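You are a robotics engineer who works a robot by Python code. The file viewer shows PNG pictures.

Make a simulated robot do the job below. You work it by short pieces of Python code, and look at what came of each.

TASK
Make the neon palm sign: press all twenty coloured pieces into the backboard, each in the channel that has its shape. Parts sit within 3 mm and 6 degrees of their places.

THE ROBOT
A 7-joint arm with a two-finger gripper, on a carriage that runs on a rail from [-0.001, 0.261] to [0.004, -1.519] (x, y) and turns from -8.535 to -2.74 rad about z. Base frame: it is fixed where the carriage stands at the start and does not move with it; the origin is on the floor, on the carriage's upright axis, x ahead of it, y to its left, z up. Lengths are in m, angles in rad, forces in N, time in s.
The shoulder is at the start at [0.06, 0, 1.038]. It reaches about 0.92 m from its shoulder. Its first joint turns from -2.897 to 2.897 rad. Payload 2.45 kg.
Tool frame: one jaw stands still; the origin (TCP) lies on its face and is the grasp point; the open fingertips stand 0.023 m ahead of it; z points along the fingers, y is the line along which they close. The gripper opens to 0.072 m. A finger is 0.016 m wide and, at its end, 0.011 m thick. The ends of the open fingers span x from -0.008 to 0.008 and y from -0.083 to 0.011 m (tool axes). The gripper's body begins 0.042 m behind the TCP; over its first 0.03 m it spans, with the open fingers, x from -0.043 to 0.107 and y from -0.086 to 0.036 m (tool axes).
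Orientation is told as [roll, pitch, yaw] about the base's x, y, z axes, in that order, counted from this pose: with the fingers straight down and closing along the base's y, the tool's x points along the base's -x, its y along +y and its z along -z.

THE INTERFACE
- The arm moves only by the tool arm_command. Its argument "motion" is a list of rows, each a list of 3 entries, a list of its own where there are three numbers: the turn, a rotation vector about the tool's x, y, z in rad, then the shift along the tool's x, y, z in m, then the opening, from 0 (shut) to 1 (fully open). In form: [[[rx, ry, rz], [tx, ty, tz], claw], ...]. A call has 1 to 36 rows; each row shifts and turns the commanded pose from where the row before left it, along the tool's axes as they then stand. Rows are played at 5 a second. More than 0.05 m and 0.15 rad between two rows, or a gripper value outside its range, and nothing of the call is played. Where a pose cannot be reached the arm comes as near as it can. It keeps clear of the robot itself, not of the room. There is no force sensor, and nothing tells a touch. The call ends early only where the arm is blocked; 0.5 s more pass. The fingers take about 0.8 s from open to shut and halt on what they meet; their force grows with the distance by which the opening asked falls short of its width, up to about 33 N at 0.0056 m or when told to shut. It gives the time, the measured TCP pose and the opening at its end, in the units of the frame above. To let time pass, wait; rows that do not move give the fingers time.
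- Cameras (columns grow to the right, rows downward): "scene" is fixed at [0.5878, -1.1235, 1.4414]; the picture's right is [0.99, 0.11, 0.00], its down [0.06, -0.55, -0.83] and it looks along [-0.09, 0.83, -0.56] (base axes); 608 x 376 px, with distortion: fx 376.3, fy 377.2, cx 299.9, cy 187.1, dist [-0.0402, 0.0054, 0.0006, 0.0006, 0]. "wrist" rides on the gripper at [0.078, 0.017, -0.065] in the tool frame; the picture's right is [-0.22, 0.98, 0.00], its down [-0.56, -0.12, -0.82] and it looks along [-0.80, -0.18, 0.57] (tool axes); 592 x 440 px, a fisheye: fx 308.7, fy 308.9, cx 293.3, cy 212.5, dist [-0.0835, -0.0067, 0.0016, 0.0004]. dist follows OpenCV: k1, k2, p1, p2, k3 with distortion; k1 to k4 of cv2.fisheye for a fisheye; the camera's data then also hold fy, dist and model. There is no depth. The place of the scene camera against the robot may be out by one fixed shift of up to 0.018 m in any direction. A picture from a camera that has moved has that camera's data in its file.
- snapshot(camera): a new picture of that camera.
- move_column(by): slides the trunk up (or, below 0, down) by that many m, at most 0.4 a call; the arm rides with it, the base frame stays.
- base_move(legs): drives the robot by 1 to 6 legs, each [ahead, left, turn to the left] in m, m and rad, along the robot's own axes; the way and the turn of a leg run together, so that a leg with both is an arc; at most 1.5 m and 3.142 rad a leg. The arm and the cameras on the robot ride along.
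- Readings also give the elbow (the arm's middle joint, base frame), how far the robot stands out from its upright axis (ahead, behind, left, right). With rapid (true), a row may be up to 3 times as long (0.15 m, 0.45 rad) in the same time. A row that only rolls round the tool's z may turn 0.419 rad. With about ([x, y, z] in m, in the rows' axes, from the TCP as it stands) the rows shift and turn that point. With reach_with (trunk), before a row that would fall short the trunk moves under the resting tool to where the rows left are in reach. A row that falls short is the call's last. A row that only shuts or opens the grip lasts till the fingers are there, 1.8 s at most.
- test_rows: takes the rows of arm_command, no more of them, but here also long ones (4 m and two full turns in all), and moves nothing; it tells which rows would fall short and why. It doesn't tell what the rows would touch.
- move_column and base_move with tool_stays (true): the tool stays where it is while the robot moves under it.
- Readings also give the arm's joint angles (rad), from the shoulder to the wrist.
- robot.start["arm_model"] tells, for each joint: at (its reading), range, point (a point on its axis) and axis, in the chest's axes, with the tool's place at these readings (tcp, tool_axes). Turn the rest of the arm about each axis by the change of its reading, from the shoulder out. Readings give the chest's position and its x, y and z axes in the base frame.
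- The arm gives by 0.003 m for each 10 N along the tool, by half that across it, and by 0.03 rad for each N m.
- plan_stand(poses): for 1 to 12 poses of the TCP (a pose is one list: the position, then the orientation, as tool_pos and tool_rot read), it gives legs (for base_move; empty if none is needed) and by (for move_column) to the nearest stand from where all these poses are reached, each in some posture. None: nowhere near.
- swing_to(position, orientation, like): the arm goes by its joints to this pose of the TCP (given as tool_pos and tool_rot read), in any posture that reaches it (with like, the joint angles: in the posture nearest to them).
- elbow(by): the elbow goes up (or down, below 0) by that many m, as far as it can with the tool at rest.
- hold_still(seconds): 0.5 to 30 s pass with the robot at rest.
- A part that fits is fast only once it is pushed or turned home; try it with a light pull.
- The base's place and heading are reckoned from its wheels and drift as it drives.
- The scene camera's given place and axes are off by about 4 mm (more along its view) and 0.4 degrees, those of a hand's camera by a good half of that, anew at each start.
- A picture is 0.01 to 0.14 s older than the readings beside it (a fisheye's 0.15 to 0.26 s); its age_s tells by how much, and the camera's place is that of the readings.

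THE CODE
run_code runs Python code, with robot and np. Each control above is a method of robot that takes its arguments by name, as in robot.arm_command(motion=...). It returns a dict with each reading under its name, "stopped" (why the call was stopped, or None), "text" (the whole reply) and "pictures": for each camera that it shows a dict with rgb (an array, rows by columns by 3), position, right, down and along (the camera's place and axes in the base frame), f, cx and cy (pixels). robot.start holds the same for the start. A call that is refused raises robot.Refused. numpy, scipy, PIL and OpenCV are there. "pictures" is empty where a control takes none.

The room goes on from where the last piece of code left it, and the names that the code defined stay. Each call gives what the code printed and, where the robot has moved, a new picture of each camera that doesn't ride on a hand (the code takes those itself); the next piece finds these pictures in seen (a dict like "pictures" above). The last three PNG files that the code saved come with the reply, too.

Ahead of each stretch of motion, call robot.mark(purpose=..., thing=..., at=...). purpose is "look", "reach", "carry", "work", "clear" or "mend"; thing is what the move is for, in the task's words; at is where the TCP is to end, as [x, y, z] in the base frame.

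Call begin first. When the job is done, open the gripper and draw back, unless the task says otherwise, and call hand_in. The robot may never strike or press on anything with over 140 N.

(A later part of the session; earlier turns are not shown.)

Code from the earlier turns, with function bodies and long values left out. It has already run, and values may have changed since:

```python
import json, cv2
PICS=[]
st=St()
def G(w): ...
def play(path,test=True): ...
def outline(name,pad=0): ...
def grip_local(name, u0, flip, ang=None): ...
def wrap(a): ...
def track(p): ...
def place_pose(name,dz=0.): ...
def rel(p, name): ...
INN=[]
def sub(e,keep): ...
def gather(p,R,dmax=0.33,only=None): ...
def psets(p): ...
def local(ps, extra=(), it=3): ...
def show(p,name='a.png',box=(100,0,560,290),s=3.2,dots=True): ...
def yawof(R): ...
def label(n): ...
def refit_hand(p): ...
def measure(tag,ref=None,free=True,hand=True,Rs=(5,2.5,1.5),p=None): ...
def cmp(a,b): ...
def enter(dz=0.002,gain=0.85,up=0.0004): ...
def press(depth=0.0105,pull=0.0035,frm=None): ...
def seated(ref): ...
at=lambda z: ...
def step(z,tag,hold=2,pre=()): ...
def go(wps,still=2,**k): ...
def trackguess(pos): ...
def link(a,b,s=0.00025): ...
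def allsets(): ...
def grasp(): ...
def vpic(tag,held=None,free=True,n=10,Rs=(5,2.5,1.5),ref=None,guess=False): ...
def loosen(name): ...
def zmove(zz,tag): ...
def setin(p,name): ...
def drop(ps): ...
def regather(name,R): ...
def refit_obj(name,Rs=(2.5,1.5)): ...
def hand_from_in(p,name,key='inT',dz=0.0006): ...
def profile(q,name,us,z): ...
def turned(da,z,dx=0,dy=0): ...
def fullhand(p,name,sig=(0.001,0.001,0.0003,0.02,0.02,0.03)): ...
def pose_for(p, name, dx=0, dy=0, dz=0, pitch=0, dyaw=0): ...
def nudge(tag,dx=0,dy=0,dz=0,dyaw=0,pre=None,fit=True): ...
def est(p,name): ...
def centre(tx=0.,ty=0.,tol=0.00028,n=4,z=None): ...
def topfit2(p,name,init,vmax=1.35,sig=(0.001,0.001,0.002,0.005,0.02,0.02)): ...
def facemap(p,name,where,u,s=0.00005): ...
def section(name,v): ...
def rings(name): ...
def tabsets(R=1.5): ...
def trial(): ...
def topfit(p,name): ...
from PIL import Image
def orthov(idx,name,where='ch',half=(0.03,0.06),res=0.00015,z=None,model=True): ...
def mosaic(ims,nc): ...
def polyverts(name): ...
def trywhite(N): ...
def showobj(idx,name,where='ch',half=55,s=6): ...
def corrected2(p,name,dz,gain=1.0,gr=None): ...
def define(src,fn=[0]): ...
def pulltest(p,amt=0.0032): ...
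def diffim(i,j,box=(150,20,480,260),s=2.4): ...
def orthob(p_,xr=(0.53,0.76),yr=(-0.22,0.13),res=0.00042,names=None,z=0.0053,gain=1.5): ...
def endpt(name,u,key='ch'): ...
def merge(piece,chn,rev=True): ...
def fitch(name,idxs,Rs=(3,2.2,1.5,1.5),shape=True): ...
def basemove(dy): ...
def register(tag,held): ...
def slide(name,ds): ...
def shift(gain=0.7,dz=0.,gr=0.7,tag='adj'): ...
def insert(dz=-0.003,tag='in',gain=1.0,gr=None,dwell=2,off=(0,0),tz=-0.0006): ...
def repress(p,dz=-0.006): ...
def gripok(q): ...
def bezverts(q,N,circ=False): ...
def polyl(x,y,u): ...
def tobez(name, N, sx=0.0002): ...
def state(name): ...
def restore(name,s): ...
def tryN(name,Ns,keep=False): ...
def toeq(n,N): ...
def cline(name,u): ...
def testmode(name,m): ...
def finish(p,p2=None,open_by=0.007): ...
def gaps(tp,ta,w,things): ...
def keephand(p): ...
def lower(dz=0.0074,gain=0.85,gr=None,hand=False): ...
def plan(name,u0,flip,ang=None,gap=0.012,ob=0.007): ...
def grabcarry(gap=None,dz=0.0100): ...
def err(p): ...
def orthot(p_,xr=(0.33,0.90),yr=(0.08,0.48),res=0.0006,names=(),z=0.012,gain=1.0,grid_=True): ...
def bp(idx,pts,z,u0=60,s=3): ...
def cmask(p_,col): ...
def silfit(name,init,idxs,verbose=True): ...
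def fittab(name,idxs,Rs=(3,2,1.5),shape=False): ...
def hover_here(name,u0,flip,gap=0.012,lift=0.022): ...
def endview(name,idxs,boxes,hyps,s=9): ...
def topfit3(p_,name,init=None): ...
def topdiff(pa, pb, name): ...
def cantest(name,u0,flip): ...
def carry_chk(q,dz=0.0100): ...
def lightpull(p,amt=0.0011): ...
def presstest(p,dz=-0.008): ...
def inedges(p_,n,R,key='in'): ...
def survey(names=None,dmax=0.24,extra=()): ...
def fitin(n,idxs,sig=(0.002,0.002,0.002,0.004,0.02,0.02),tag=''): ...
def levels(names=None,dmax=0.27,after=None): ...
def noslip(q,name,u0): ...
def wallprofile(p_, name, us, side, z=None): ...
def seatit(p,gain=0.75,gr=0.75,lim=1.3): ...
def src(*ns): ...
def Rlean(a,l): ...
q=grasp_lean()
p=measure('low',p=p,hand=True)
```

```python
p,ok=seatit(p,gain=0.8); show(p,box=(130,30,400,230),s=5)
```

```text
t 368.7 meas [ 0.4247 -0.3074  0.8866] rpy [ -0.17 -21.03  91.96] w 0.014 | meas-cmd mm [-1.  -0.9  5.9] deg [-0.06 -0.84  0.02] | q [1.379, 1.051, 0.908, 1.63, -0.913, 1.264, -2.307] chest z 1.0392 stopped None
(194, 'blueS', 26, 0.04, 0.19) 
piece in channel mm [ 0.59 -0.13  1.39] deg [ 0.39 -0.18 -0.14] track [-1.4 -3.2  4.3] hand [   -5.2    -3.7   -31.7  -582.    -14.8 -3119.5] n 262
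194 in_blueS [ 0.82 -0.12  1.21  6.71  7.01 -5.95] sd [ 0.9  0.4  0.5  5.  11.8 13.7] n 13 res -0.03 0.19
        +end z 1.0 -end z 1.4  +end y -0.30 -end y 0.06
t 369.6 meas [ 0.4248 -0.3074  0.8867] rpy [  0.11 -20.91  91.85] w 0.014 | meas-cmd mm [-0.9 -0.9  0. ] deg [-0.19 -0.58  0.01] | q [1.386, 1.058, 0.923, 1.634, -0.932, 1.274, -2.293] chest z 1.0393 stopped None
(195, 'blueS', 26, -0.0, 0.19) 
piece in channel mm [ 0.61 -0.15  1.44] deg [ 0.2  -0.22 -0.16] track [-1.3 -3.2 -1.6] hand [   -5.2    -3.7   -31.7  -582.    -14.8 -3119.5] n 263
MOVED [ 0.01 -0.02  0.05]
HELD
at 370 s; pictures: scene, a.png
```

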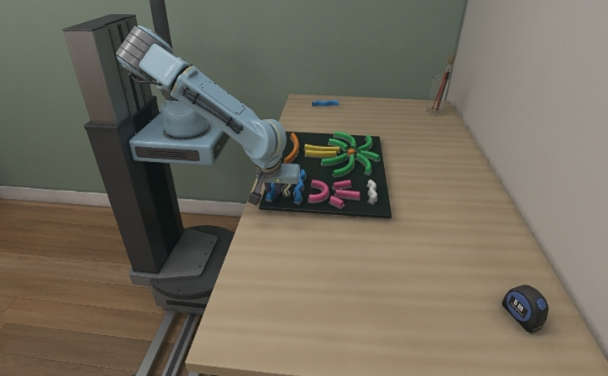

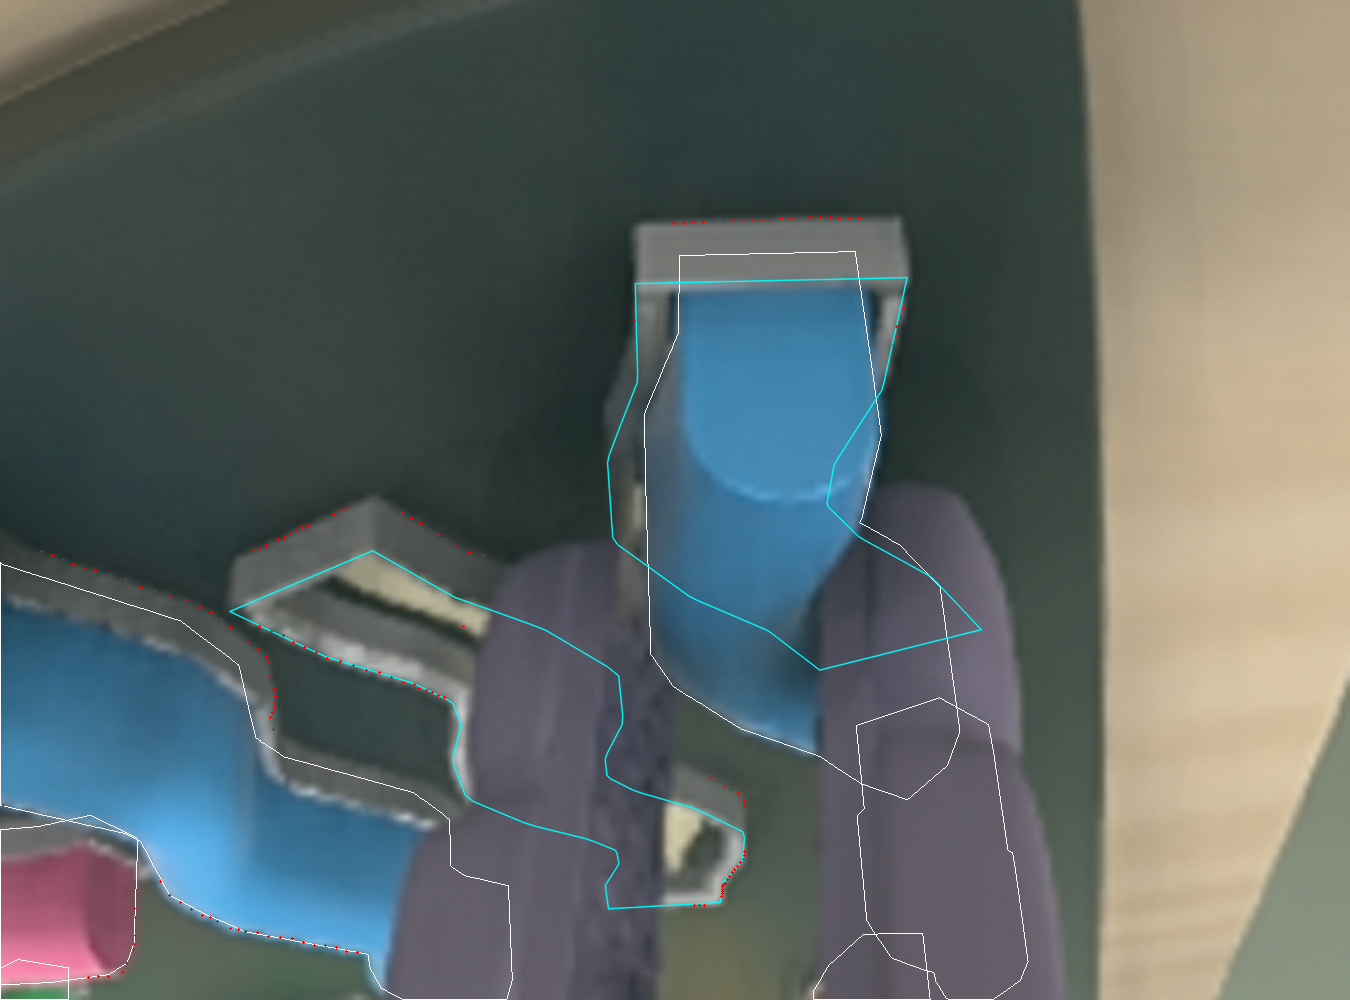

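```python
p0=PICS[194]; z=rel(p0,'blueS')[0][2]/1e3
p2=zmove([z+0.0018],'pull'); print('MOVED',(rel(p2,'blueS')[0]-rel(p0,'blueS')[0]).round(2),(rel(p2,'blueS')[1]-rel(p0,'blueS')[1]).round(2))
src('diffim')
levels(['blueL','pinkM','pinkS','pinkL','sun','blueM'],after=191); levels(['T2'])
```

```text
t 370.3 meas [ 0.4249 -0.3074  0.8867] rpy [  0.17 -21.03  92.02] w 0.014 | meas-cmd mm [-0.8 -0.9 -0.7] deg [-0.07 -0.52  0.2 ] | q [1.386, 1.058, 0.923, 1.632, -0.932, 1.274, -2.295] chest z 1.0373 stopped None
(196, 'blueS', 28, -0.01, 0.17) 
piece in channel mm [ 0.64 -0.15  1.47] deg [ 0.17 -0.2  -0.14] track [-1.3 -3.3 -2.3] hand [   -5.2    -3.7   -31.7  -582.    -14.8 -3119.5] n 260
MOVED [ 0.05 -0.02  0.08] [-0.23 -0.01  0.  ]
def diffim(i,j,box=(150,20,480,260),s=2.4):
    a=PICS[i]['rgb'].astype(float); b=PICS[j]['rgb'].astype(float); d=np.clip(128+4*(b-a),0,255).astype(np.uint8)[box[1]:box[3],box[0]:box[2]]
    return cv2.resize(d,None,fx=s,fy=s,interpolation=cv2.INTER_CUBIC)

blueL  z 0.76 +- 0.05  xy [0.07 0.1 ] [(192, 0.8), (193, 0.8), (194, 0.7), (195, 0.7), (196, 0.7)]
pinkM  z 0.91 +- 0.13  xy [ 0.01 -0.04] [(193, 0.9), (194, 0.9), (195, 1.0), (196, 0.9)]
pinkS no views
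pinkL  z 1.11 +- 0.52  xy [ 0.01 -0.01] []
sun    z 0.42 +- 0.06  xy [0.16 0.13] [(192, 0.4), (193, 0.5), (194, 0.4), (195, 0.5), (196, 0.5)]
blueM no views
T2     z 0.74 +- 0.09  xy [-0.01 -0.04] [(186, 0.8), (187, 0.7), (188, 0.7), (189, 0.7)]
at 370 s; pictures: scene
```

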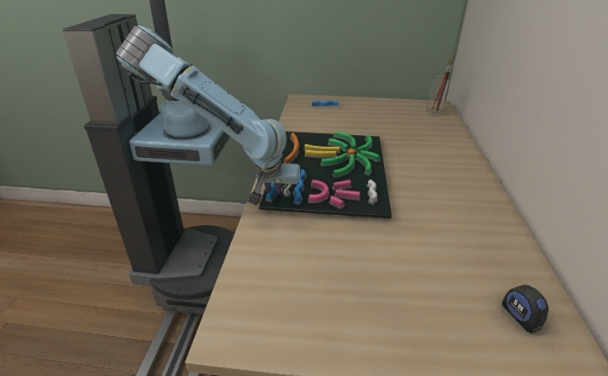

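```python
levels(['sun','blueL'])
def chplan(name,u0,flip,ob=0.007,extra=('blueS',)):
    t,a,w=grip_local(name,u0,flip); q=V['ch_'+name]; pp=place2(t[None],q,V['zb'][0])[0]; pa=wrap(a+q[2])
    c,tt=cline(name,np.array([u0]))
    print(name,u0,flip,'c',(c[0]*1e3).round(1),'pp',pp.round(4),round(np.degrees(pa),1),'w',round(w*1e3,1),gaps(pp,pa,w+ob,{n:place2(outline(n),V['ch_'+n],0) for n in list(INN)+list(extra) if n!=name}))
for u in (-0.4,-0.375,0,0.375,0.4): chplan('blueL',u,True,0.012)
print(V['sh_blueL'])
for fl in (True,False):
    for u in (-0.5,-0.47,0,0.47,0.5): chplan('blueX',u,fl)
```

```text
sun    z 0.65 +- 0.05  xy [0.28 0.13] [(163, 0.8), (164, 0.8), (192, 0.4), (193, 0.5), (194, 0.5), (195, 0.5), (196, 0.5)]
blueL  z 0.58 +- 0.02  xy [-0.03  0.24] [(174, 0.7), (175, 0.6), (181, 0.7), (182, 0.6), (192, 0.7), (193, 0.7), (194, 0.6), (195, 0.6), (196, 0.6)]
blueL -0.4 True c [-28.1  -4.3] pp [ 0.4867 -0.235   0.8832] 89.8 w 13.6 {('sun', 'moving'): np.float64(5.3)}
blueL -0.375 True c [-26.3  -4.3] pp [ 0.4864 -0.2372  0.8832] 94.5 w 13.8 {('sun', 'moving'): np.float64(4.8)}
blueL 0 True c [0.  4.3] pp [ 0.4936 -0.2631  0.8832] 90.4 w 13.6 {('sun', 'moving'): np.float64(1.5)}
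blueL 0.375 True c [26.3 -4.3] pp [ 0.4866 -0.2889  0.8832] 85.3 w 13.8 {}
blueL 0.4 True c [28.1 -4.3] pp [ 0.4869 -0.2911  0.8832] 90.0 w 13.6 {}
[ 0.1403  0.005   0.056   1.5584  0.0041 -0.0013]
blueX -0.5 True c [-28.  -5.] pp [ 0.4518 -0.2205  0.8832] 90.8 w 14.0 {('blueM', 'fixed'): np.float64(5.3), ('blueL', 'moving'): np.float64(2.1)}
blueX -0.47 True c [-26.3  -4.5] pp [ 0.452  -0.2226  0.8832] 94.5 w 14.1 {('blueM', 'fixed'): np.float64(6.2), ('blueL', 'moving'): np.float64(1.5)}
blueX 0 True c [0. 5.] pp [ 0.4599 -0.2483  0.8832] 89.7 w 14.0 {('blueL', 'moving'): np.float64(0.0)}
blueX 0.47 True c [26.3 -4.6] pp [ 0.4521 -0.2743  0.8832] 86.6 w 14.1 {('blueL', 'moving'): np.float64(2.4), ('blueS', 'fixed'): np.float64(7.7)}
blueX 0.5 True c [28. -5.] pp [ 0.452  -0.2764  0.8832] 90.4 w 14.0 {('blueL', 'moving'): np.float64(2.1), ('blueS', 'fixed'): np.float64(6.6)}
blueX -0.5 False c [-28.  -5.] pp [ 0.4658 -0.2203  0.8832] -89.2 w 14.0 {('blueM', 'moving'): np.float64(0.0), ('blueL', 'fixed'): np.float64(8.9)}
blueX -0.47 False c [-26.3  -4.5] pp [ 0.466  -0.2215  0.8832] -85.5 w 14.1 {('blueM', 'moving'): np.float64(0.2), ('blueL', 'fixed'): np.float64(8.2)}
blueX 0 False c [0. 5.] pp [ 0.4739 -0.2484  0.8832] -90.3 w 14.0 {('blueM', 'moving'): np.float64(9.9), ('blueL', 'fixed'): np.float64(0.8)}
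blueX 0.47 False c [26.3 -4.6] pp [ 0.4662 -0.2752  0.8832] -93.4 w 14.1 {('blueL', 'fixed'): np.float64(9.3), ('blueS', 'moving'): np.float64(1.7)}
blueX 0.5 False c [28. -5.] pp [ 0.4659 -0.2763  0.8832] -89.6 w 14.0 {('blueL', 'fixed'): np.float64(9.0), ('blueS', 'moving'): np.float64(0.5)}
at 370 s; pictures: none, as the robot has not moved
```

```python
define('''
def in_pose(name,u0,flip,z0=0.0004):
    t,a,w=grip_local(name,u0,flip); q=V['ch_'+name]
    return place2(t[None],q,V['zb'][0]+z0)[0],wrap(a+q[2]),w
def hover_in(name,u0,flip,gap=0.010,lift=0.022,h=0.912):
    gp,ga,gw=in_pose(name,u0,flip); st.cur=dict(name=name,u0=u0,flip=flip,ang=None,w=gw,gap=gap)
    robot.mark(purpose='mend',thing=label(name),at=gp.round(4).tolist())
    t=gp+0.002*ydir(ga)+[0,0,lift]; t=t-trackguess(t); Rg=Ryaw(ga); g=G(gw+gap)
    a=st.p.copy(); a[2]=h-0.003; a[:2]+=0.05*(t-st.p)[:2]; b=t+0.15*(a-t); b[2]=h
    go([(a,None,None,0.02),(b,Rg,g,0.03),(t,Rg,g,0.015)],still=3); p=vpic('hover_'+name); st.cur['ph']=p
    local([p]); gather(p,1.5); local([p]); report(psets(p))
    gp,ga,gw=in_pose(name,u0,flip); R,tt=toolpose(p); print('tool - grasp',(tt-gp)@rz(ga)*1e3,'yaw',np.degrees(wrap(yawof(R)-ga)).round(2),'track',track(p)[0]*1e3)
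    return p
''')
finish(p2)
p=hover_in('blueL',0.4,True); show(p,box=(60,0,560,290),s=3); levels(['blueS','blueL','sun','blueM'],after=p['idx']-1)
```

```text
t 371.7 meas [ 0.4234 -0.3088  0.8998] rpy [  0.17 -21.03  92.02] w 0.0209 | meas-cmd mm [-1.1 -2.3  0.1] deg [-0.07 -0.52  0.2 ] | q [1.393, 1.033, 0.934, 1.634, -0.922, 1.297, -2.309] chest z 1.0373 stopped None
t 373.6 meas [ 0.4862 -0.2916  0.908 ] rpy [-0.34  0.23 90.13] w 0.0226 | meas-cmd mm [-0.5 -3.3  1.2] deg [-0.23 -0.34  0.14] | q [1.164, 0.906, 0.801, 1.691, -1.087, 1.051, -1.894] chest z 1.0374 stopped None
(197, 'pinkL', 27, 0.01, 0.06) (197, 'pinkS', 20, 0.06, 0.09) (197, 'blueL', 43, -0.04, 0.11) (197, 'sun', 45, 0.05, 0.18) (197, 'blueX', 280, -0.07, 0.23) (197, 'blueM', 9, 0.03, 0.11) (197, 'blueS', 21, -0.14, 0.16) (197, 'pinkL', 30, 0.13, 0.19) (197, 'pinkM', 26, -0.04, 0.25) (197, 'pinkS', 33, 0.1, 0.18) (197, 'blueL', 52, 0.23, 0.54) (197, 'sun', 53, -0.13, 0.36) (197, 'blueM', 37, 0.08, 0.23) (197, 'blueS', 46, 0.03, 0.31) (197, 'white', 43, 0.11, 0.25) (197, 'F2', 5, -0.27, 1.02) 
tool - grasp [-1.7965  2.0489 23.7115] yaw 0.11 track [-1.8394 -4.5854  0.5145]
blueS  z 1.05 +- 0.15  xy [ 0.   -0.02] [(197, 1.1)]
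blueL  z 1.13 +- 0.18  xy [0.   0.04] [(197, 1.1)]
sun    z 0.86 +- 0.12  xy [0.08 0.06] [(197, 0.9)]
blueM  z 0.92 +- 0.16  xy [ 0.01 -0.05] [(197, 0.9)]
at 374 s; pictures: scene, a.png
```

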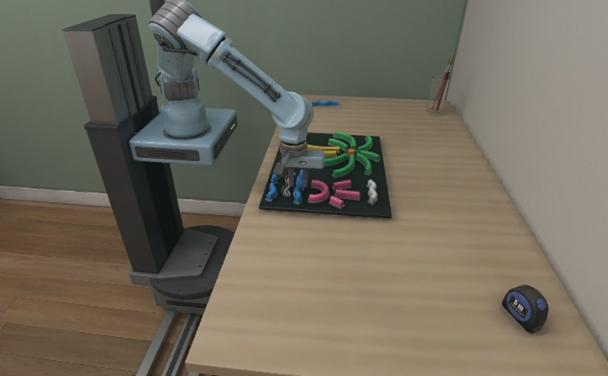

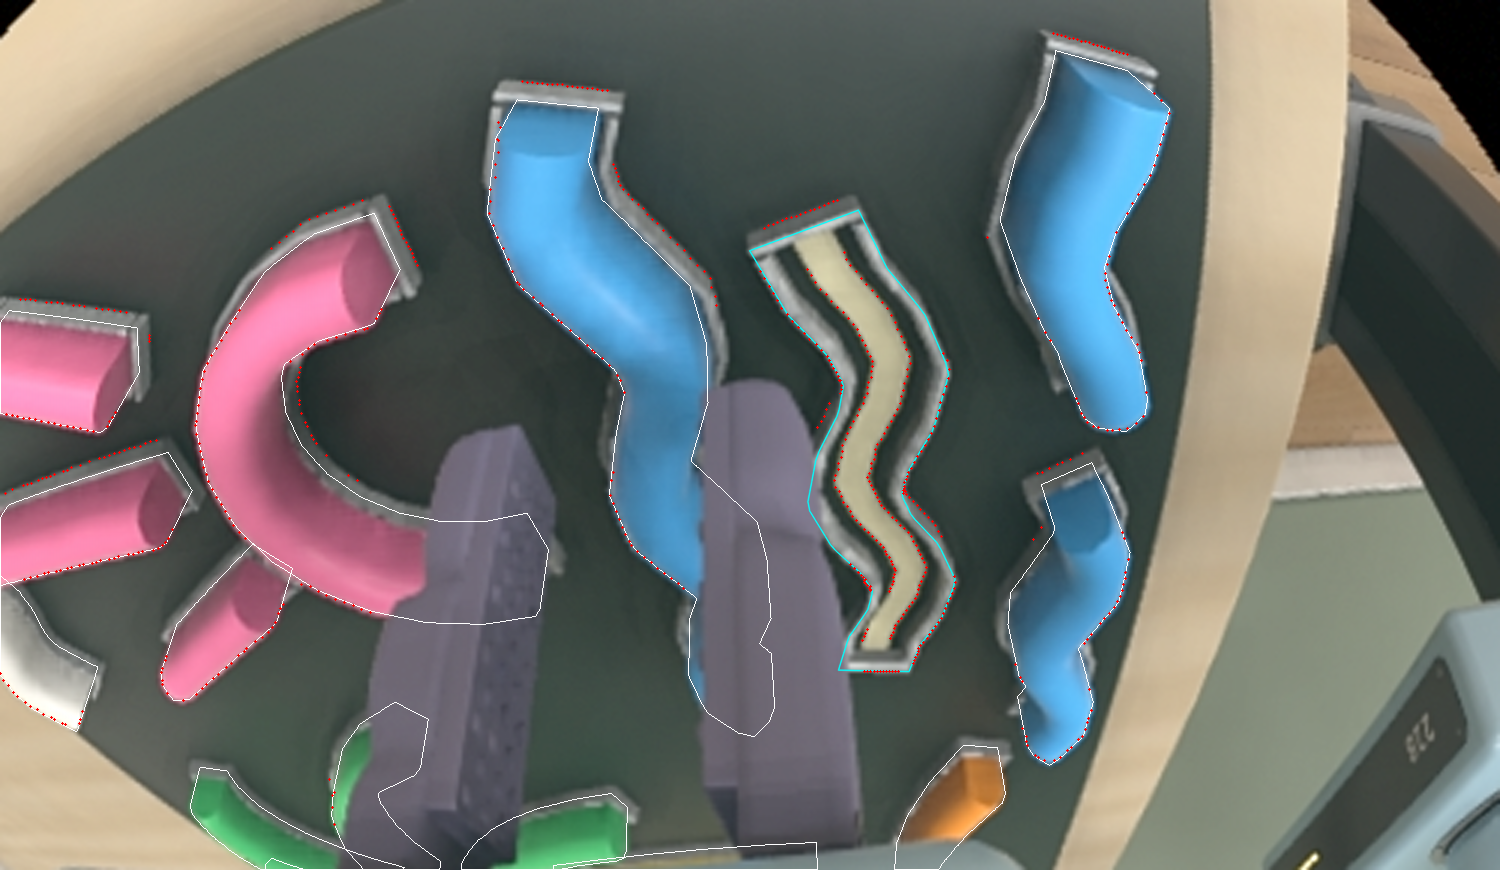

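```python
define('''
def grasp_in():
    c=st.cur; name=c['name']; p=c['ph']; gp,ga,gw=in_pose(name,c['u0'],c['flip']); dp,dr=track(p); dp=dp.copy(); tg=np.array([-0.0012,-0.0030,-0.0008]); dp=0.6*dp+0.4*tg
    t=gp-dp; Rg=rv(-0.7*dr)@Ryaw(ga); y=ydir(ga)
    path=mkpath([(t+0.002*y+[0,0,0.013],Rg,None,0.015),(t+0.002*y,Rg,None,0.012)],blend=1.0)
    path+=[(t+0.0004*y,Rg,G(gw+0.004)),(t+0.0004*y,Rg,0.),(t+0.0004*y,Rg,0.)]
    play(path); sethand(name,c['u0'],c['flip'])
    q=vpic('gripped_'+name,name,free=False,ref=p,guess=True); c['pg']=q; c['pl']=q
    return q
''')
q=grasp_in(); local([q],it=2); gather(q,1.3); local([q],it=2)
e=topfit2(q,'blueL',np.r_[0,0,0.0006,0,0,0],sig=(0.0006,0.0006,0.0004,0.01,0.004,0.01))
V['hand_blueL']=hand_from_in(q,'blueL',dz=0.0003); print(V['hand_blueL']*1e3,PRI['hand_blueL'][0]*1e3,rel(q,'blueL'),track(q)[0]*1e3,tipcorners('blueL'))
show(q,box=(60,0,560,290),s=3)
```

```text
t 375.4 meas [ 0.4868 -0.2904  0.8842] rpy [-0.23 -0.11 89.32] w 0.0131 | meas-cmd mm [-1.3 -3.2  0.6] deg [-0.13 -0.49 -0.58] | q [1.141, 0.942, 0.773, 1.693, -1.1, 1.011, -1.847] chest z 1.0374 stopped None
198 gripped_blueL [-0.02  0.3   0.66  2.46 -0.07  1.32] sd [0.3 0.3 0.3 9.6 3.6 4. ] n 31 res 0.14 0.52
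[   27.2886   -10.3039   -31.2219    -1.2018     1.7362 -3126.7483] [   28.0795   -10.0746   -31.         0.         0.     -3138.7109] (array([-0.0168,  0.304 ,  0.3594]), array([ 0.1412, -0.0038,  0.0756])) [-1.51   -3.0546  0.1127] [[ 19.1 -10.6   8.2]
 [ 19.3   3.    8.2]
 [ 35.1 -10.8   8.2]
 [ 35.3   2.7   8.2]]
at 375 s; pictures: scene, a.png
```

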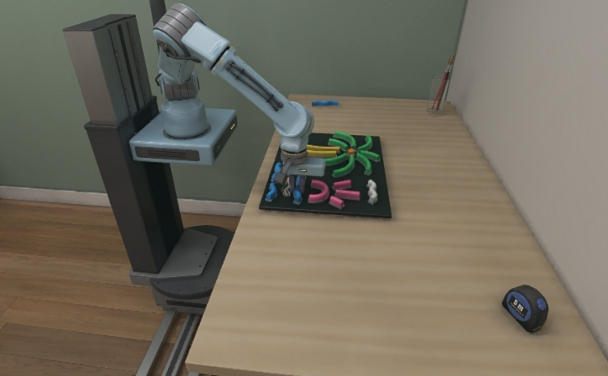

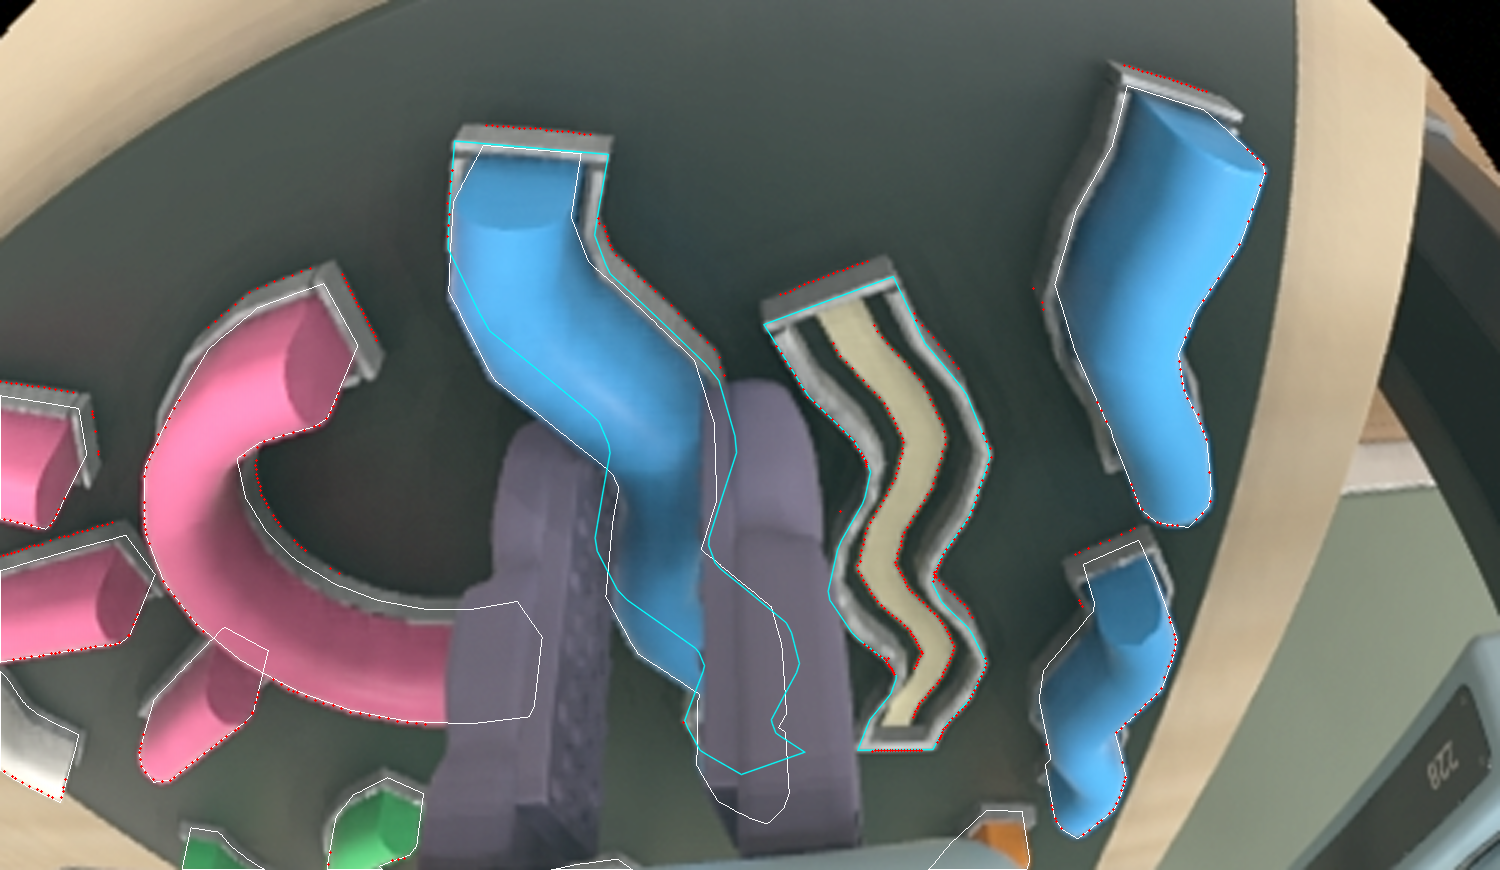

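```python
st.seat=st.p.copy(); st.Rs=st.R.copy(); a0=rel(q,'blueL')[0]
q2=zmove([0.0017],'pull'); print('MOVED',(rel(q2,'blueL')[0]-a0).round(2))
e=topfit2(q2,'blueL',np.r_[0,0,0.001,0,0,0],sig=(0.0006,0.0006,0.002,0.01,0.01,0.01))
Image.fromarray(diffim(q['idx'],q2['idx'],box=(100,10,500,290),s=3)).save('a.png')
```

```text
t 376.1 meas [ 0.4868 -0.2903  0.8842] rpy [-0.23 -0.11 89.32] w 0.0131 | meas-cmd mm [-1.3 -3.1 -1.1] deg [-0.13 -0.49 -0.58] | q [1.15, 0.946, 0.787, 1.695, -1.117, 1.021, -1.84] chest z 1.0369 stopped None
(199, 'blueL', 48, -0.03, 0.11) 
piece in channel mm [0.   0.35 0.36] deg [ 0.13 -0.03 -0.  ] track [-1.5 -3.  -1.6] hand [   27.3   -10.3   -31.2    -1.2     1.7 -3126.7] n 799
MOVED [0.02 0.05 0.  ]
199 pull_blueL [ 0.01  0.16  0.87  4.55 -2.04  0.74] sd [0.4 0.4 0.5 9.6 6.4 5.4] n 31 res 0.01 0.42
at 376 s; pictures: scene, a.png
```

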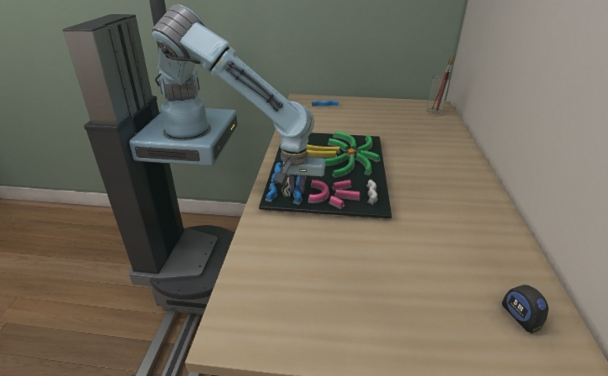

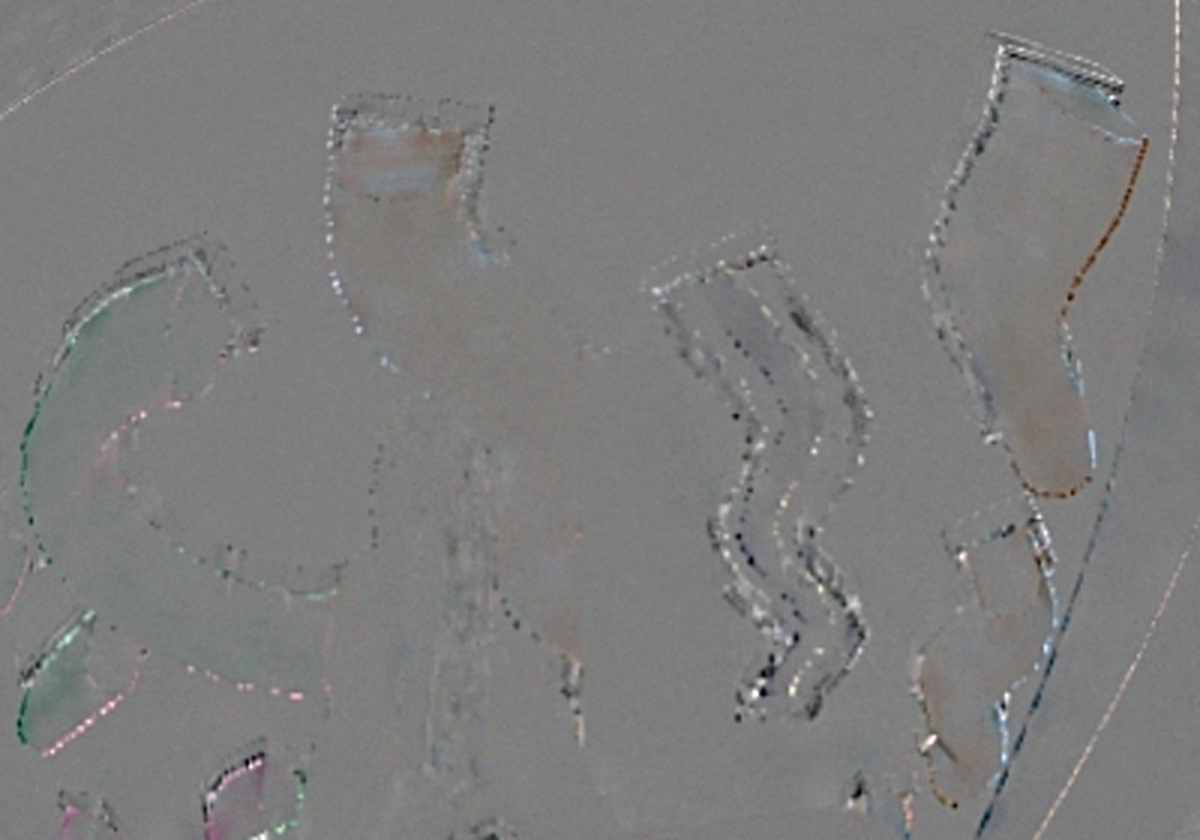

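```python
for n,ii in (('blueL',[197]),('blueL',[198]),('blueL',[199]),('blueL',[192,193,194,195,196]),('blueL',[192,193,194,195,196,197]),('blueS',[197,198,199]),('blueM',[197,198,199]),('sun',[197,198,199]),('sun',[192,193,194,195,196]),('sun',[163,164,192,193,194,195,196,197,198,199])):
    try: fitin(n,ii,sig=(0.001,0.001,0.002,0.002,0.003,0.01))
    except Exception as ex: print(n,ii,ex)
print([(x['idx'],x['tag']) for x in PICS if 'blueL' in x['tag'] or x.get('held')=='blueL'])
ims=[]
for i in (197,198):
    P_=PICS[i]; c_,_=cline('blueL',np.array([0.93])); X=place2(np.r_[c_[0],0.005][None],V['ch_blueL'],V['zb'][0]); uv=pw(P_,X)[0] if True else None
    x,y=int(uv[0]),int(uv[1]); ims.append(cv2.resize(P_['rgb'][max(y-40,0):max(y-40,0)+80,x-40:x+40],None,fx=8,fy=8,interpolation=cv2.INTER_CUBIC))
Image.fromarray(np.hstack(ims).astype(np.uint8)).save('a.png')
```

```text
blueL  [-0.35  0.22  0.6   0.07 -0.47  0.98] sd [0.38 0.23 0.53 1.99 2.9  2.32] [(197, 50, -0.05, 0.45)]
blueL  [-0.16  0.27  0.63  0.13 -0.21  1.39] sd [0.45 0.62 0.76 2.   2.89 5.47] [(198, 31, 0.07, 0.46)]
blueL  [-0.21  0.32  0.58  0.14 -0.32  0.82] sd [0.42 0.51 0.66 2.   2.89 4.37] [(199, 33, -0.0, 0.36)]
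blueL  [-0.57  0.79  0.37  0.18 -1.48  3.37] sd [0.43 0.36 0.18 1.98 1.9  3.81] [(192, 46, 0.02, 0.24), (193, 45, -0.0, 0.25), (194, 40, 0.02, 0.23), (195, 40, 0.01, 0.23), (196, 40, -0.02, 0.23)]
blueL  [-0.01  0.27  0.63  0.38 -3.46 -0.12] sd [0.09 0.09 0.06 1.97 1.22 1.85] [(192, 51, -0.01, 0.26), (193, 46, -0.05, 0.25), (194, 40, 0.02, 0.26), (195, 40, 0.04, 0.24), (196, 40, 0.02, 0.25), (197, 50, 0.12, 0.37)]
blueS  [-0.22 -0.15  0.75  0.01  0.3  -1.58] sd [0.18 0.12 0.21 1.99 2.62 2.5 ] [(197, 46, 0.01, 0.31), (198, 47, -0.02, 0.23), (199, 45, 0.06, 0.29)]
blueM  [-0.34 -0.12  0.7   0.06 -0.28 -3.85] sd [0.62 0.18 0.31 2.   2.37 2.31] [(197, 37, -0.01, 0.22), (198, 38, 0.01, 0.19), (199, 36, 0.0, 0.21)]
sun  [ 0.03 -0.01  0.97 -0.24  1.1   5.19] sd [0.19 0.31 0.24 1.82 2.01 3.93] [(197, 54, -0.01, 0.18), (198, 62, -0.01, 0.22), (199, 60, 0.0, 0.21)]
sun  [ 0.58 -0.1   0.53 -1.18 -0.89  0.16] sd [0.4  0.34 0.13 1.85 2.52 3.28] [(192, 31, -0.01, 0.3), (193, 33, -0.05, 0.24), (194, 27, -0.01, 0.25), (195, 29, -0.05, 0.32), (196, 27, -0.03, 0.28)]
sun  [ 0.19  0.16  0.74 -2.17 -0.77  1.59] sd [0.07 0.04 0.05 1.54 1.01 1.55] [(163, 75, -0.05, 0.34), (164, 76, 0.01, 0.35), (192, 32, 0.26, 0.27), (193, 36, 0.19, 0.35), (194, 30, 0.25, 0.35), (195, 26, 0.23, 0.37), (196, 28, 0.21, 0.37), (197, 51, -0.0, 0.19), (198, 58, -0.13, 0.28), (199, 62, -0.1, 0.29)]
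[(16, 'hover_blueL'), (17, 'gripped_blueL'), (18, 'over_blueL'), (19, 'low_blueL'), (20, 'low2_blueL'), (21, 'enter_blueL'), (22, 'pull_blueL'), (23, 'press_blueL'), (24, 'pull2_blueL'), (25, 'press2_blueL'), (26, 'pull3_blueL'), (27, 'stair_blueL'), (28, 'stair_blueL'), (29, 'stair_blueL'), (30, 'stair_blueL'), (31, 'press3_blueL'), (32, 'pull4_blueL'), (45, 'hover_in_blueL'), (46, 'lifted_blueL'), (47, 'low_blueL'), (48, 'in_blueL'), (49, 'press_blueL'), (50, 'pull_blueL'), (51, 'in_blueL'), (52, 'free_blueL'), (53, 'free_blueL'), (54, 'in_blueL'), (55, 'wig_blueL'), (56, 'clear_blueL'), (57, 'dip_blueL'), (58, 'adj_blueL'), (59, 'adj_blueL'), (60, 'adj_blueL'), (61, 'adj_blueL'), (62, 'adj_blueL'), (63, 'adj_blueL'), (64, 'dip_blueL'), (65, 'dip_blueL'), (66, 'dip_blueL'), (67, 'dip_blueL'), (68, 'press_blueL'), (69, 'free_blueL'), (70, 'adj_blueL'), (71, 'adj_blueL'), (72, 'adj_blueL'), (73, 'look_blueL'), (74, 'around_blueL'), (75, 'around_blueL'), (76, 'regrip_blueL'), (77, 'press_blueL'), (78, 'pull_blueL'), (79, 'pull_blueL'), (80, 'press_blueL'), (163, 'top_blueL'), (164, 'toppress_blueL'), (197, 'hover_blueL'), (198, 'gripped_blueL'), (199, 'pull_blueL')]
at 376 s; pictures: a.png
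```

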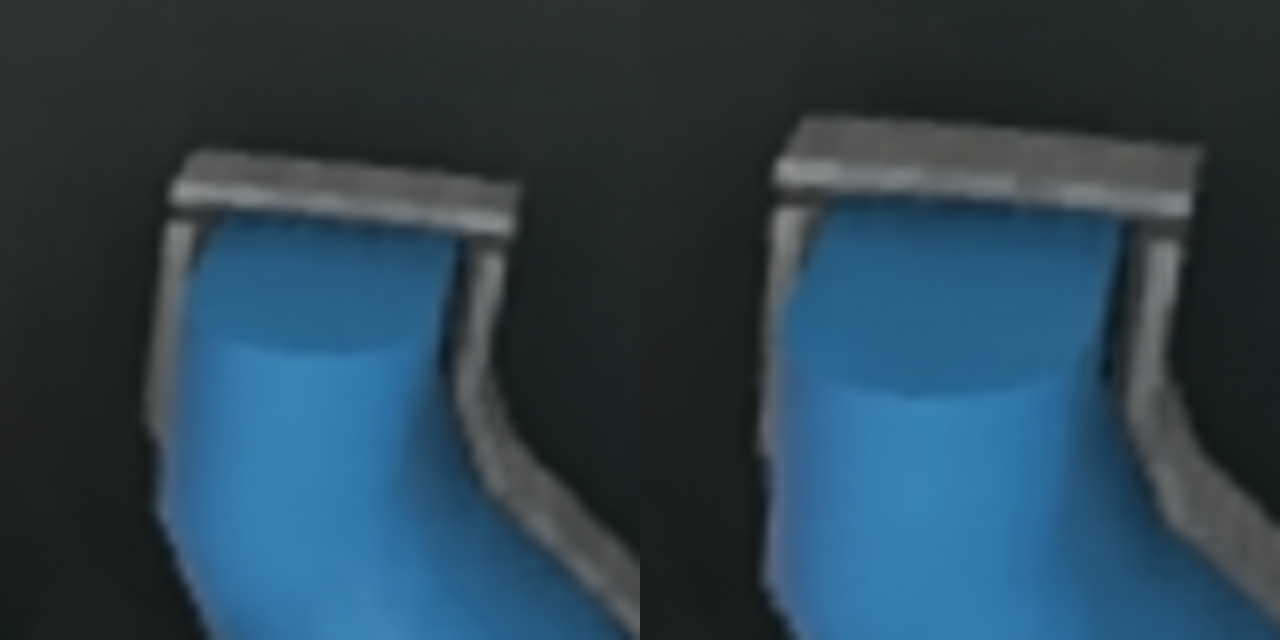

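```python
for i in (73,74,75,76,77,78,79,80,163,164,197,198,199):
    P_=PICS[i]; R_,t_=toolpose(P_); print(i,P_['tag'],'stand',P_['stand'],'tool',((t_-np.r_[V['ch_blueL'][:2],V['zb'][0]])*1e3).round(2),'yaw',round(np.degrees(yawof(R_)),2),'track',(track(P_)[0]*1e3).round(1),np.degrees(track(P_)[1]).round(2),'meas-cmd',((P_['mp']-P_['cp'])*1e3).round(1),'w',P_['w'],'nsets',len(psets(P_)))
for i in (76,77,78,79,80,198,199):
    try: fitin('blueL',[i],sig=(0.0003,0.0006,0.002,0.001,0.001,0.005))
    except Exception as ex: print(i,ex)
```

```text
73 look_blueL stand 1 tool [-10.41 -25.97  52.77] yaw 90.51 track [ 0.8 -0.9  1.1] [ 0.18 -0.07  0.34] meas-cmd [0.2 0.9 2.1] w 0.0227 nsets 16
74 around_blueL stand 1 tool [-12.31 -28.46  30.87] yaw 90.09 track [-0.4 -2.1  0. ] [ 0.07  0.07 -0.09] meas-cmd [-0.3 -2.1  1. ] w 0.0227 nsets 13
75 around_blueL stand 1 tool [-10.4  -26.49  32.17] yaw 90.05 track [-1.2 -2.   0.3] [ 0.03  0.13 -0.12] meas-cmd [ 0.1 -0.2  0.2] w 0.0182 nsets 13
76 regrip_blueL stand 1 tool [-10.23 -26.9   31.91] yaw 89.71 track [-1.8 -1.9  0.1] [-0.07  0.02 -0.46] meas-cmd [-0.5 -0.2 -0. ] w 0.0134 nsets 13
77 press_blueL stand 1 tool [-11.46 -29.13  31.81] yaw 89.64 track [-3.  -4.2 10. ] [-0.04 -0.25 -0.54] meas-cmd [-2.  -1.6  9.6] w 0.0137 nsets 0
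78 pull_blueL stand 1 tool [-11.31 -29.07  31.89] yaw 89.59 track [-2.8 -4.1 -1.8] [-0.17  0.05 -0.58] meas-cmd [-0.8 -0.4 -1.4] w 0.0131 nsets 0
79 pull_blueL stand 1 tool [-11.06 -28.75  32.88] yaw 89.56 track [-2.6 -3.8 -1.9] [-0.32  0.26 -0.61] meas-cmd [-0.8 -0.5 -2.3] w 0.0131 nsets 0
80 press_blueL stand 1 tool [-10.25 -26.72  31.5 ] yaw 89.6 track [-1.8 -1.8  7.2] [-0.06 -0.3  -0.57] meas-cmd [-0.3 -1.2  6.7] w 0.0131 nsets 13
163 top_blueL stand 3 tool [ 2.31  0.84 44.97] yaw -90.22 track [-2.8 -2.6 -1.9] [ 0.01 -0.03 -0.35] meas-cmd [-2.8 -3.3 -2.2] w 0.0002 nsets 11
164 toppress_blueL stand 3 tool [ 2.92  1.16 44.82] yaw -90.19 track [-2.2 -2.3  8.4] [-0.02 -0.19 -0.32] meas-cmd [-2.7 -3.3  8.3] w 0.0002 nsets 11
197 hover_blueL stand 3 tool [-12.13 -29.87  55.11] yaw 90.09 track [-1.8 -4.6  0.5] [-0.34 -0.37  0.1 ] meas-cmd [-0.5 -3.3  1.2] w 0.0226 nsets 16
198 gripped_blueL stand 3 tool [-10.41 -27.18  31.52] yaw 89.37 track [-1.5 -3.1  0.1] [-0.2  -0.46 -0.54] meas-cmd [-1.3 -3.2  0.6] w 0.0131 nsets 15
199 pull_blueL stand 3 tool [-10.39 -27.17  31.54] yaw 89.29 track [-1.5 -3.  -1.6] [-0.23 -0.45 -0.61] meas-cmd [-1.3 -3.1 -1.1] w 0.0131 nsets 15
blueL  [-0.12  0.12  0.78  0.03 -0.15  2.85] sd [0.23 0.33 0.42 1.   0.98 3.29] [(76, 31, -0.01, 0.36)]
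blueL  [ 0.24  0.21 -1.2  -0.02  0.2  -0.72] sd [0.25 0.35 0.43 1.   0.99 3.44] [(77, 29, -0.04, 0.61)]
blueL  [ 0.24  0.24 -1.18 -0.01  0.18 -0.05] sd [0.25 0.34 0.43 1.   0.99 3.36] [(78, 28, -0.03, 0.63)]
blueL  [ 0.18  0.55 -0.51  0.01  0.04  3.37] sd [0.24 0.34 0.43 1.   0.99 3.31] [(79, 30, -0.04, 0.36)]
blueL  [-0.11  0.29  0.47  0.03 -0.22  5.23] sd [0.23 0.34 0.42 1.   0.98 3.26] [(80, 32, 0.02, 0.37)]
blueL  [-0.06  0.26  0.71  0.02 -0.08  1.02] sd [0.23 0.31 0.4  1.   0.98 2.97] [(198, 34, 0.08, 0.45)]
blueL  [-0.03  0.16  0.82  0.03 -0.06  0.73] sd [0.23 0.31 0.4  1.   0.98 2.99] [(199, 31, -0.03, 0.35)]
at 376 s; pictures: none, as the robot has not moved
```

```python
q3=zmove([0.0026],'pull'); print('MOVED',(rel(q3,'blueL')[0]-a0).round(2),(rel(q3,'blueL')[1]-rel(q,'blueL')[1]).round(2))
fitin('blueL',[q3['idx']],sig=(0.0003,0.0006,0.002,0.001,0.01,0.005))
Image.fromarray(diffim(q['idx'],q3['idx'],box=(100,10,500,290),s=3)).save('a.png')
```

```text
t 377.0 meas [ 0.4878 -0.2897  0.8885] rpy [-0.4  -0.06 89.73] w 0.0131 | meas-cmd mm [-0.3 -2.5  2.3] deg [-0.18 -0.66 -0.18] | q [1.152, 0.942, 0.792, 1.693, -1.115, 1.025, -1.848] chest z 1.0371 stopped None
(200, 'blueL', 47, -0.04, 0.09) 
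piece in channel mm [0.09 0.97 3.93] deg [ 0.22 -0.16  0.39] track [-0.7 -3.1  1.1] hand [   27.3   -10.3   -31.2    -1.2     1.7 -3126.7] n 802
MOVED [0.1  0.66 3.57] [ 0.08 -0.16  0.31]
blueL  [0.  0.  0.8 0.  0.  0. ] sd [ 0.3  0.6  2.   1.  10.   5. ] []
at 377 s; pictures: scene, a.png
```

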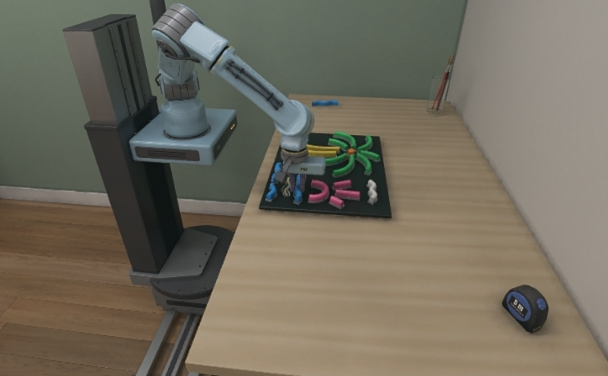

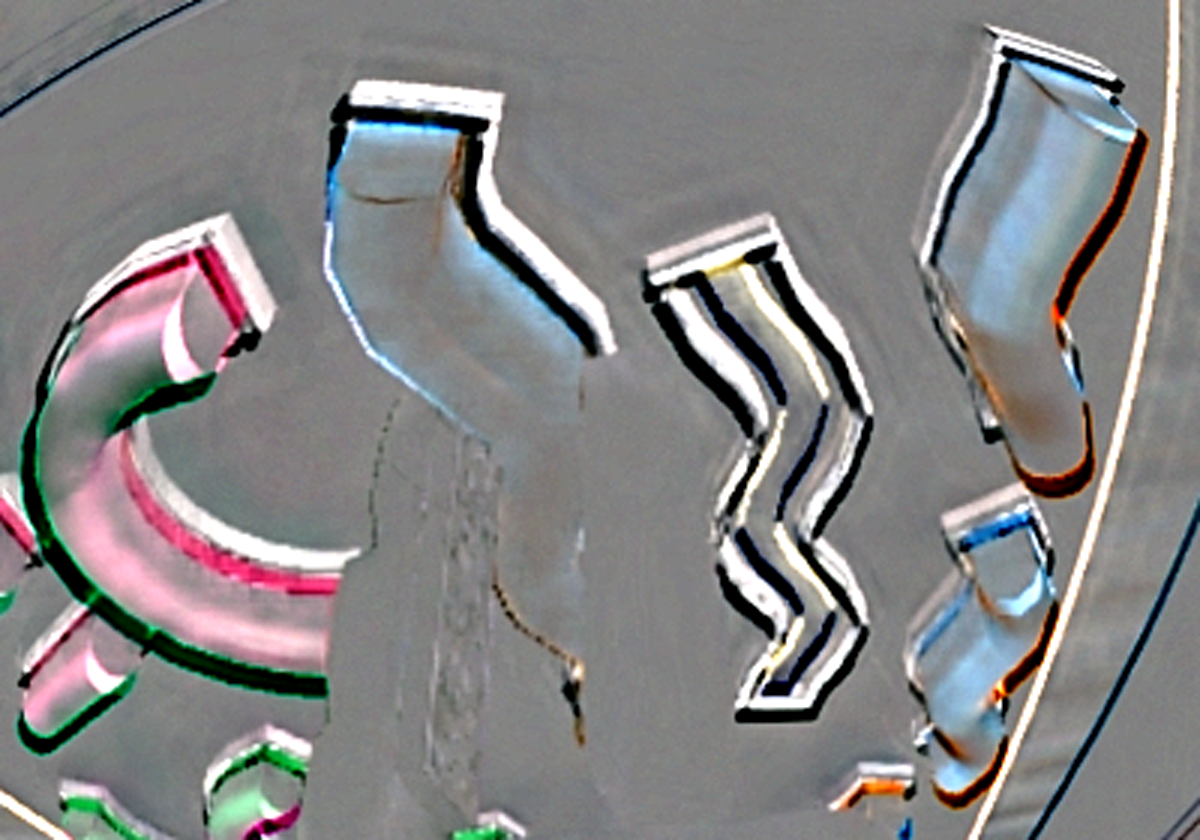

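```python
INN.remove('blueL'); st.cur['h0']=V['hand_blueL'].copy(); setp('hand_blueL',V['hand_blueL'].copy(),[0.0005,0.0005,0.0005,0.01,0.005,0.008])
drop((q2['idx'],))
robot.mark(purpose='mend',thing=label('blueL'),at=place_pose('blueL',0.001)[0].round(4).tolist())
t,R_=corrected2(q3,'blueL',0.0095,0.7,0.7); t[2]+=0.5*(track(q3)[0][2]-0.0); up=st.p+[0,0,0.0175]; up[:2]=0.5*(st.p+t)[:2]
play([(st.p+[0,0,0.005],st.R,0.),(st.p+[0,0,0.013],st.R,0.),(up,R_,0.),(up,R_,0.),(t+[0,0,0.005],R_,0.)]+[(t,R_,0.)]*3)
p=measure('over',ref=None); show(p,box=(100,10,500,290),s=3.6); hh=V['hand_blueL'].copy(); V['hand_blueL']=st.cur['h0'].copy(); print('with the first in-hand pose',[x.round(2) for x in rel(p,'blueL')]); V['hand_blueL']=hh
```

```text
t 378.7 meas [ 0.4866 -0.2903  0.8924] rpy [-0.4  -0.11 89.78] w 0.0131 | meas-cmd mm [-0.8 -3.2  0.1] deg [-0.24 -0.81  0.15] | q [1.154, 0.934, 0.792, 1.691, -1.103, 1.03, -1.864] chest z 1.037 stopped None
in-hand change [ 0.2  0.2  0.  -3.8  0.2 13.2]
(201, 'blueL', 53, -0.05, 0.11) (201, 'blueL', 69, -0.11, 0.35) 
piece in channel mm [0.16 0.04 8.03] deg [ 0.21 -0.13  1.28] track [-0.7 -3.6 -1. ] hand [   27.5   -10.1   -31.2    -4.9     2.  -3113.4] n 875
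with the first in-hand pose [array([0.39, 0.21, 7.99]), array([0.22, 0.01, 0.52])]
at 379 s; pictures: scene, a.png
```

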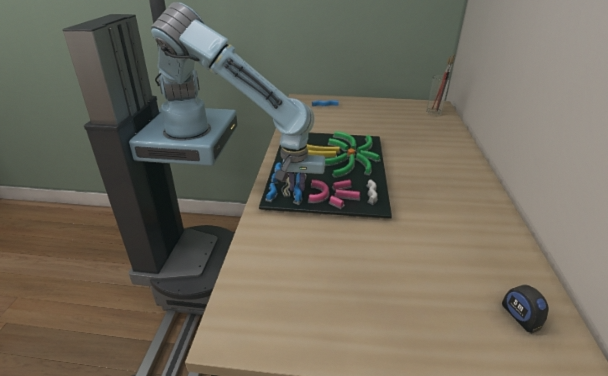

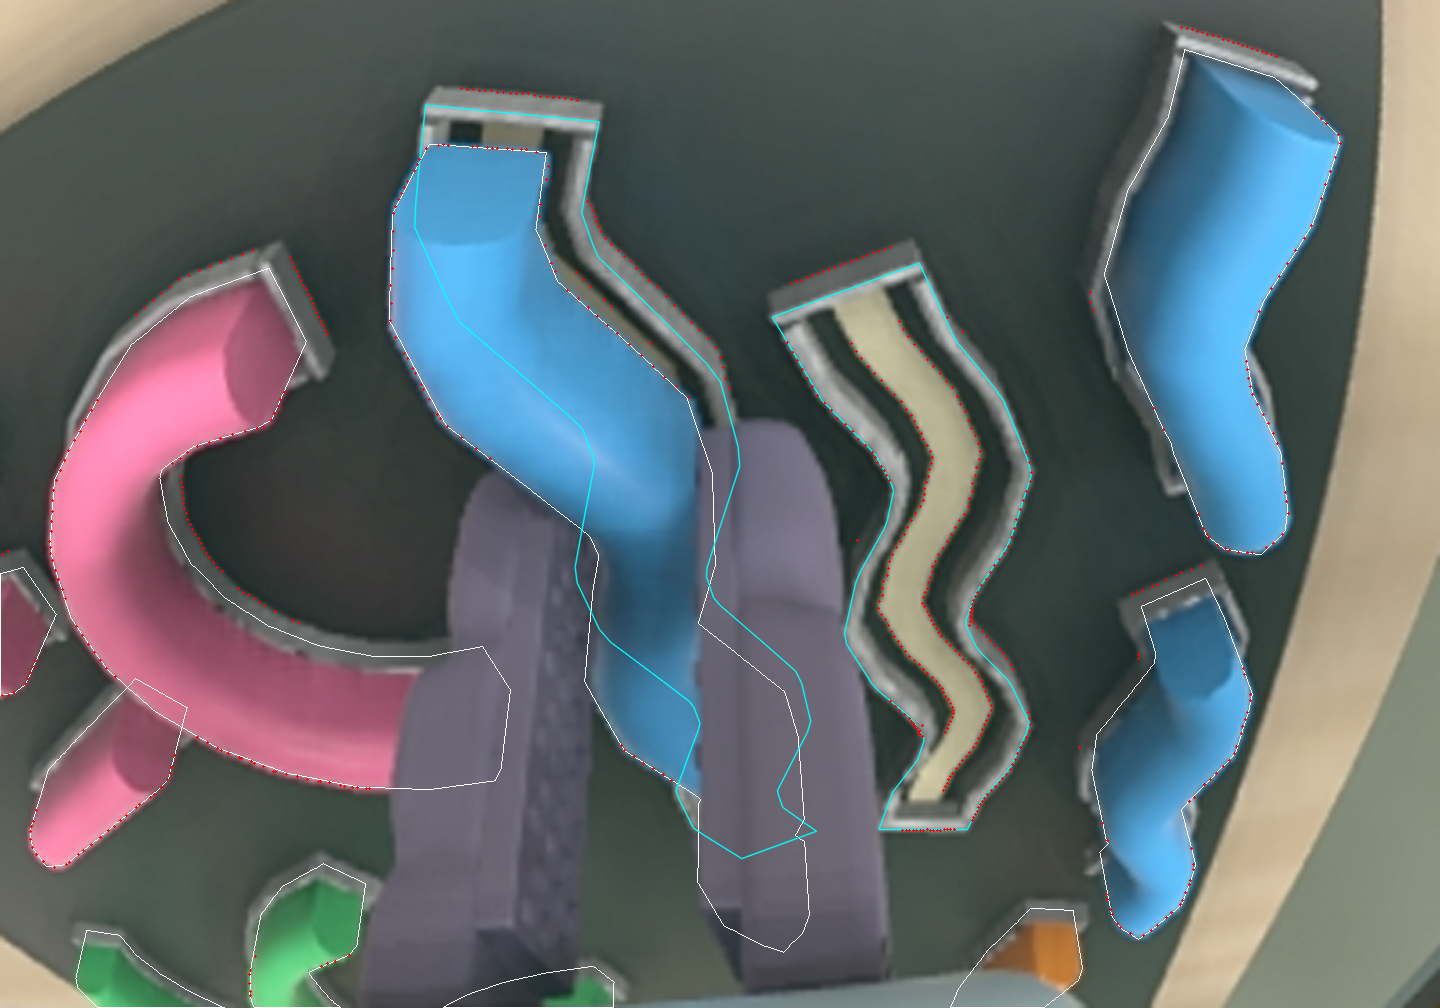

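```python
hh=V['hand_blueL'].copy()
def toph(P_,init):
    setp('hand_blueL',init.copy(),[0.0003,0.0005,0.0003,0.006,0.004,0.03])
    for R in (3,1.5,1.5):
        e=sub(piece_edges(P_,'blueL','hand',R),lambda e:(np.abs(e['g'][:,1])<1.35)&(np.abs(e['g'][:,2])==1)); e['wt']=0.5; sd=solve([e],['hand_blueL'],3)
    print(P_['idx'],(V['hand_blueL']*1e3).round(2),(sd['hand_blueL']*1e3).round(2),len(e['M']),e['res']().std().round(2),[x.round(2) for x in rel(P_,'blueL')])
pri=PRI['hand_blueL']
for i in (198,199,200,201): toph(PICS[i],st.cur['h0'])
V['hand_blueL']=hh; PRI['hand_blueL']=pri
Image.fromarray(diffim(198,201,box=(150,20,380,260),s=4.5)).save('a.png')
```

```text
198 [   27.38   -10.49   -31.14    -1.99     1.33 -3128.26] [0.2  0.26 0.25 5.16 3.99 3.98] 29 0.48 [array([-0.11,  0.49,  0.44]), array([ 0.16, -0.03, -0.01])]
199 [   27.44   -10.46   -31.15    -3.54     1.19 -3128.44] [0.2  0.25 0.25 5.14 3.99 3.92] 30 0.36 [array([-0.15,  0.52,  0.43]), array([ 0.14, -0.12, -0.1 ])]
200 [   27.53   -10.27   -31.18    -5.29     1.21 -3118.85] [0.2  0.22 0.24 5.09 3.98 3.42] 32 0.35 [array([-0.16,  0.94,  3.97]), array([ 0.24, -0.32,  0.84])]
201 [   27.54   -10.16   -31.19    -5.91     1.01 -3112.47] [0.2  0.22 0.24 5.09 3.98 3.38] 32 0.39 [array([0.13, 0.07, 8.03]), array([ 0.25, -0.17,  1.34])]
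at 379 s; pictures: a.png
```

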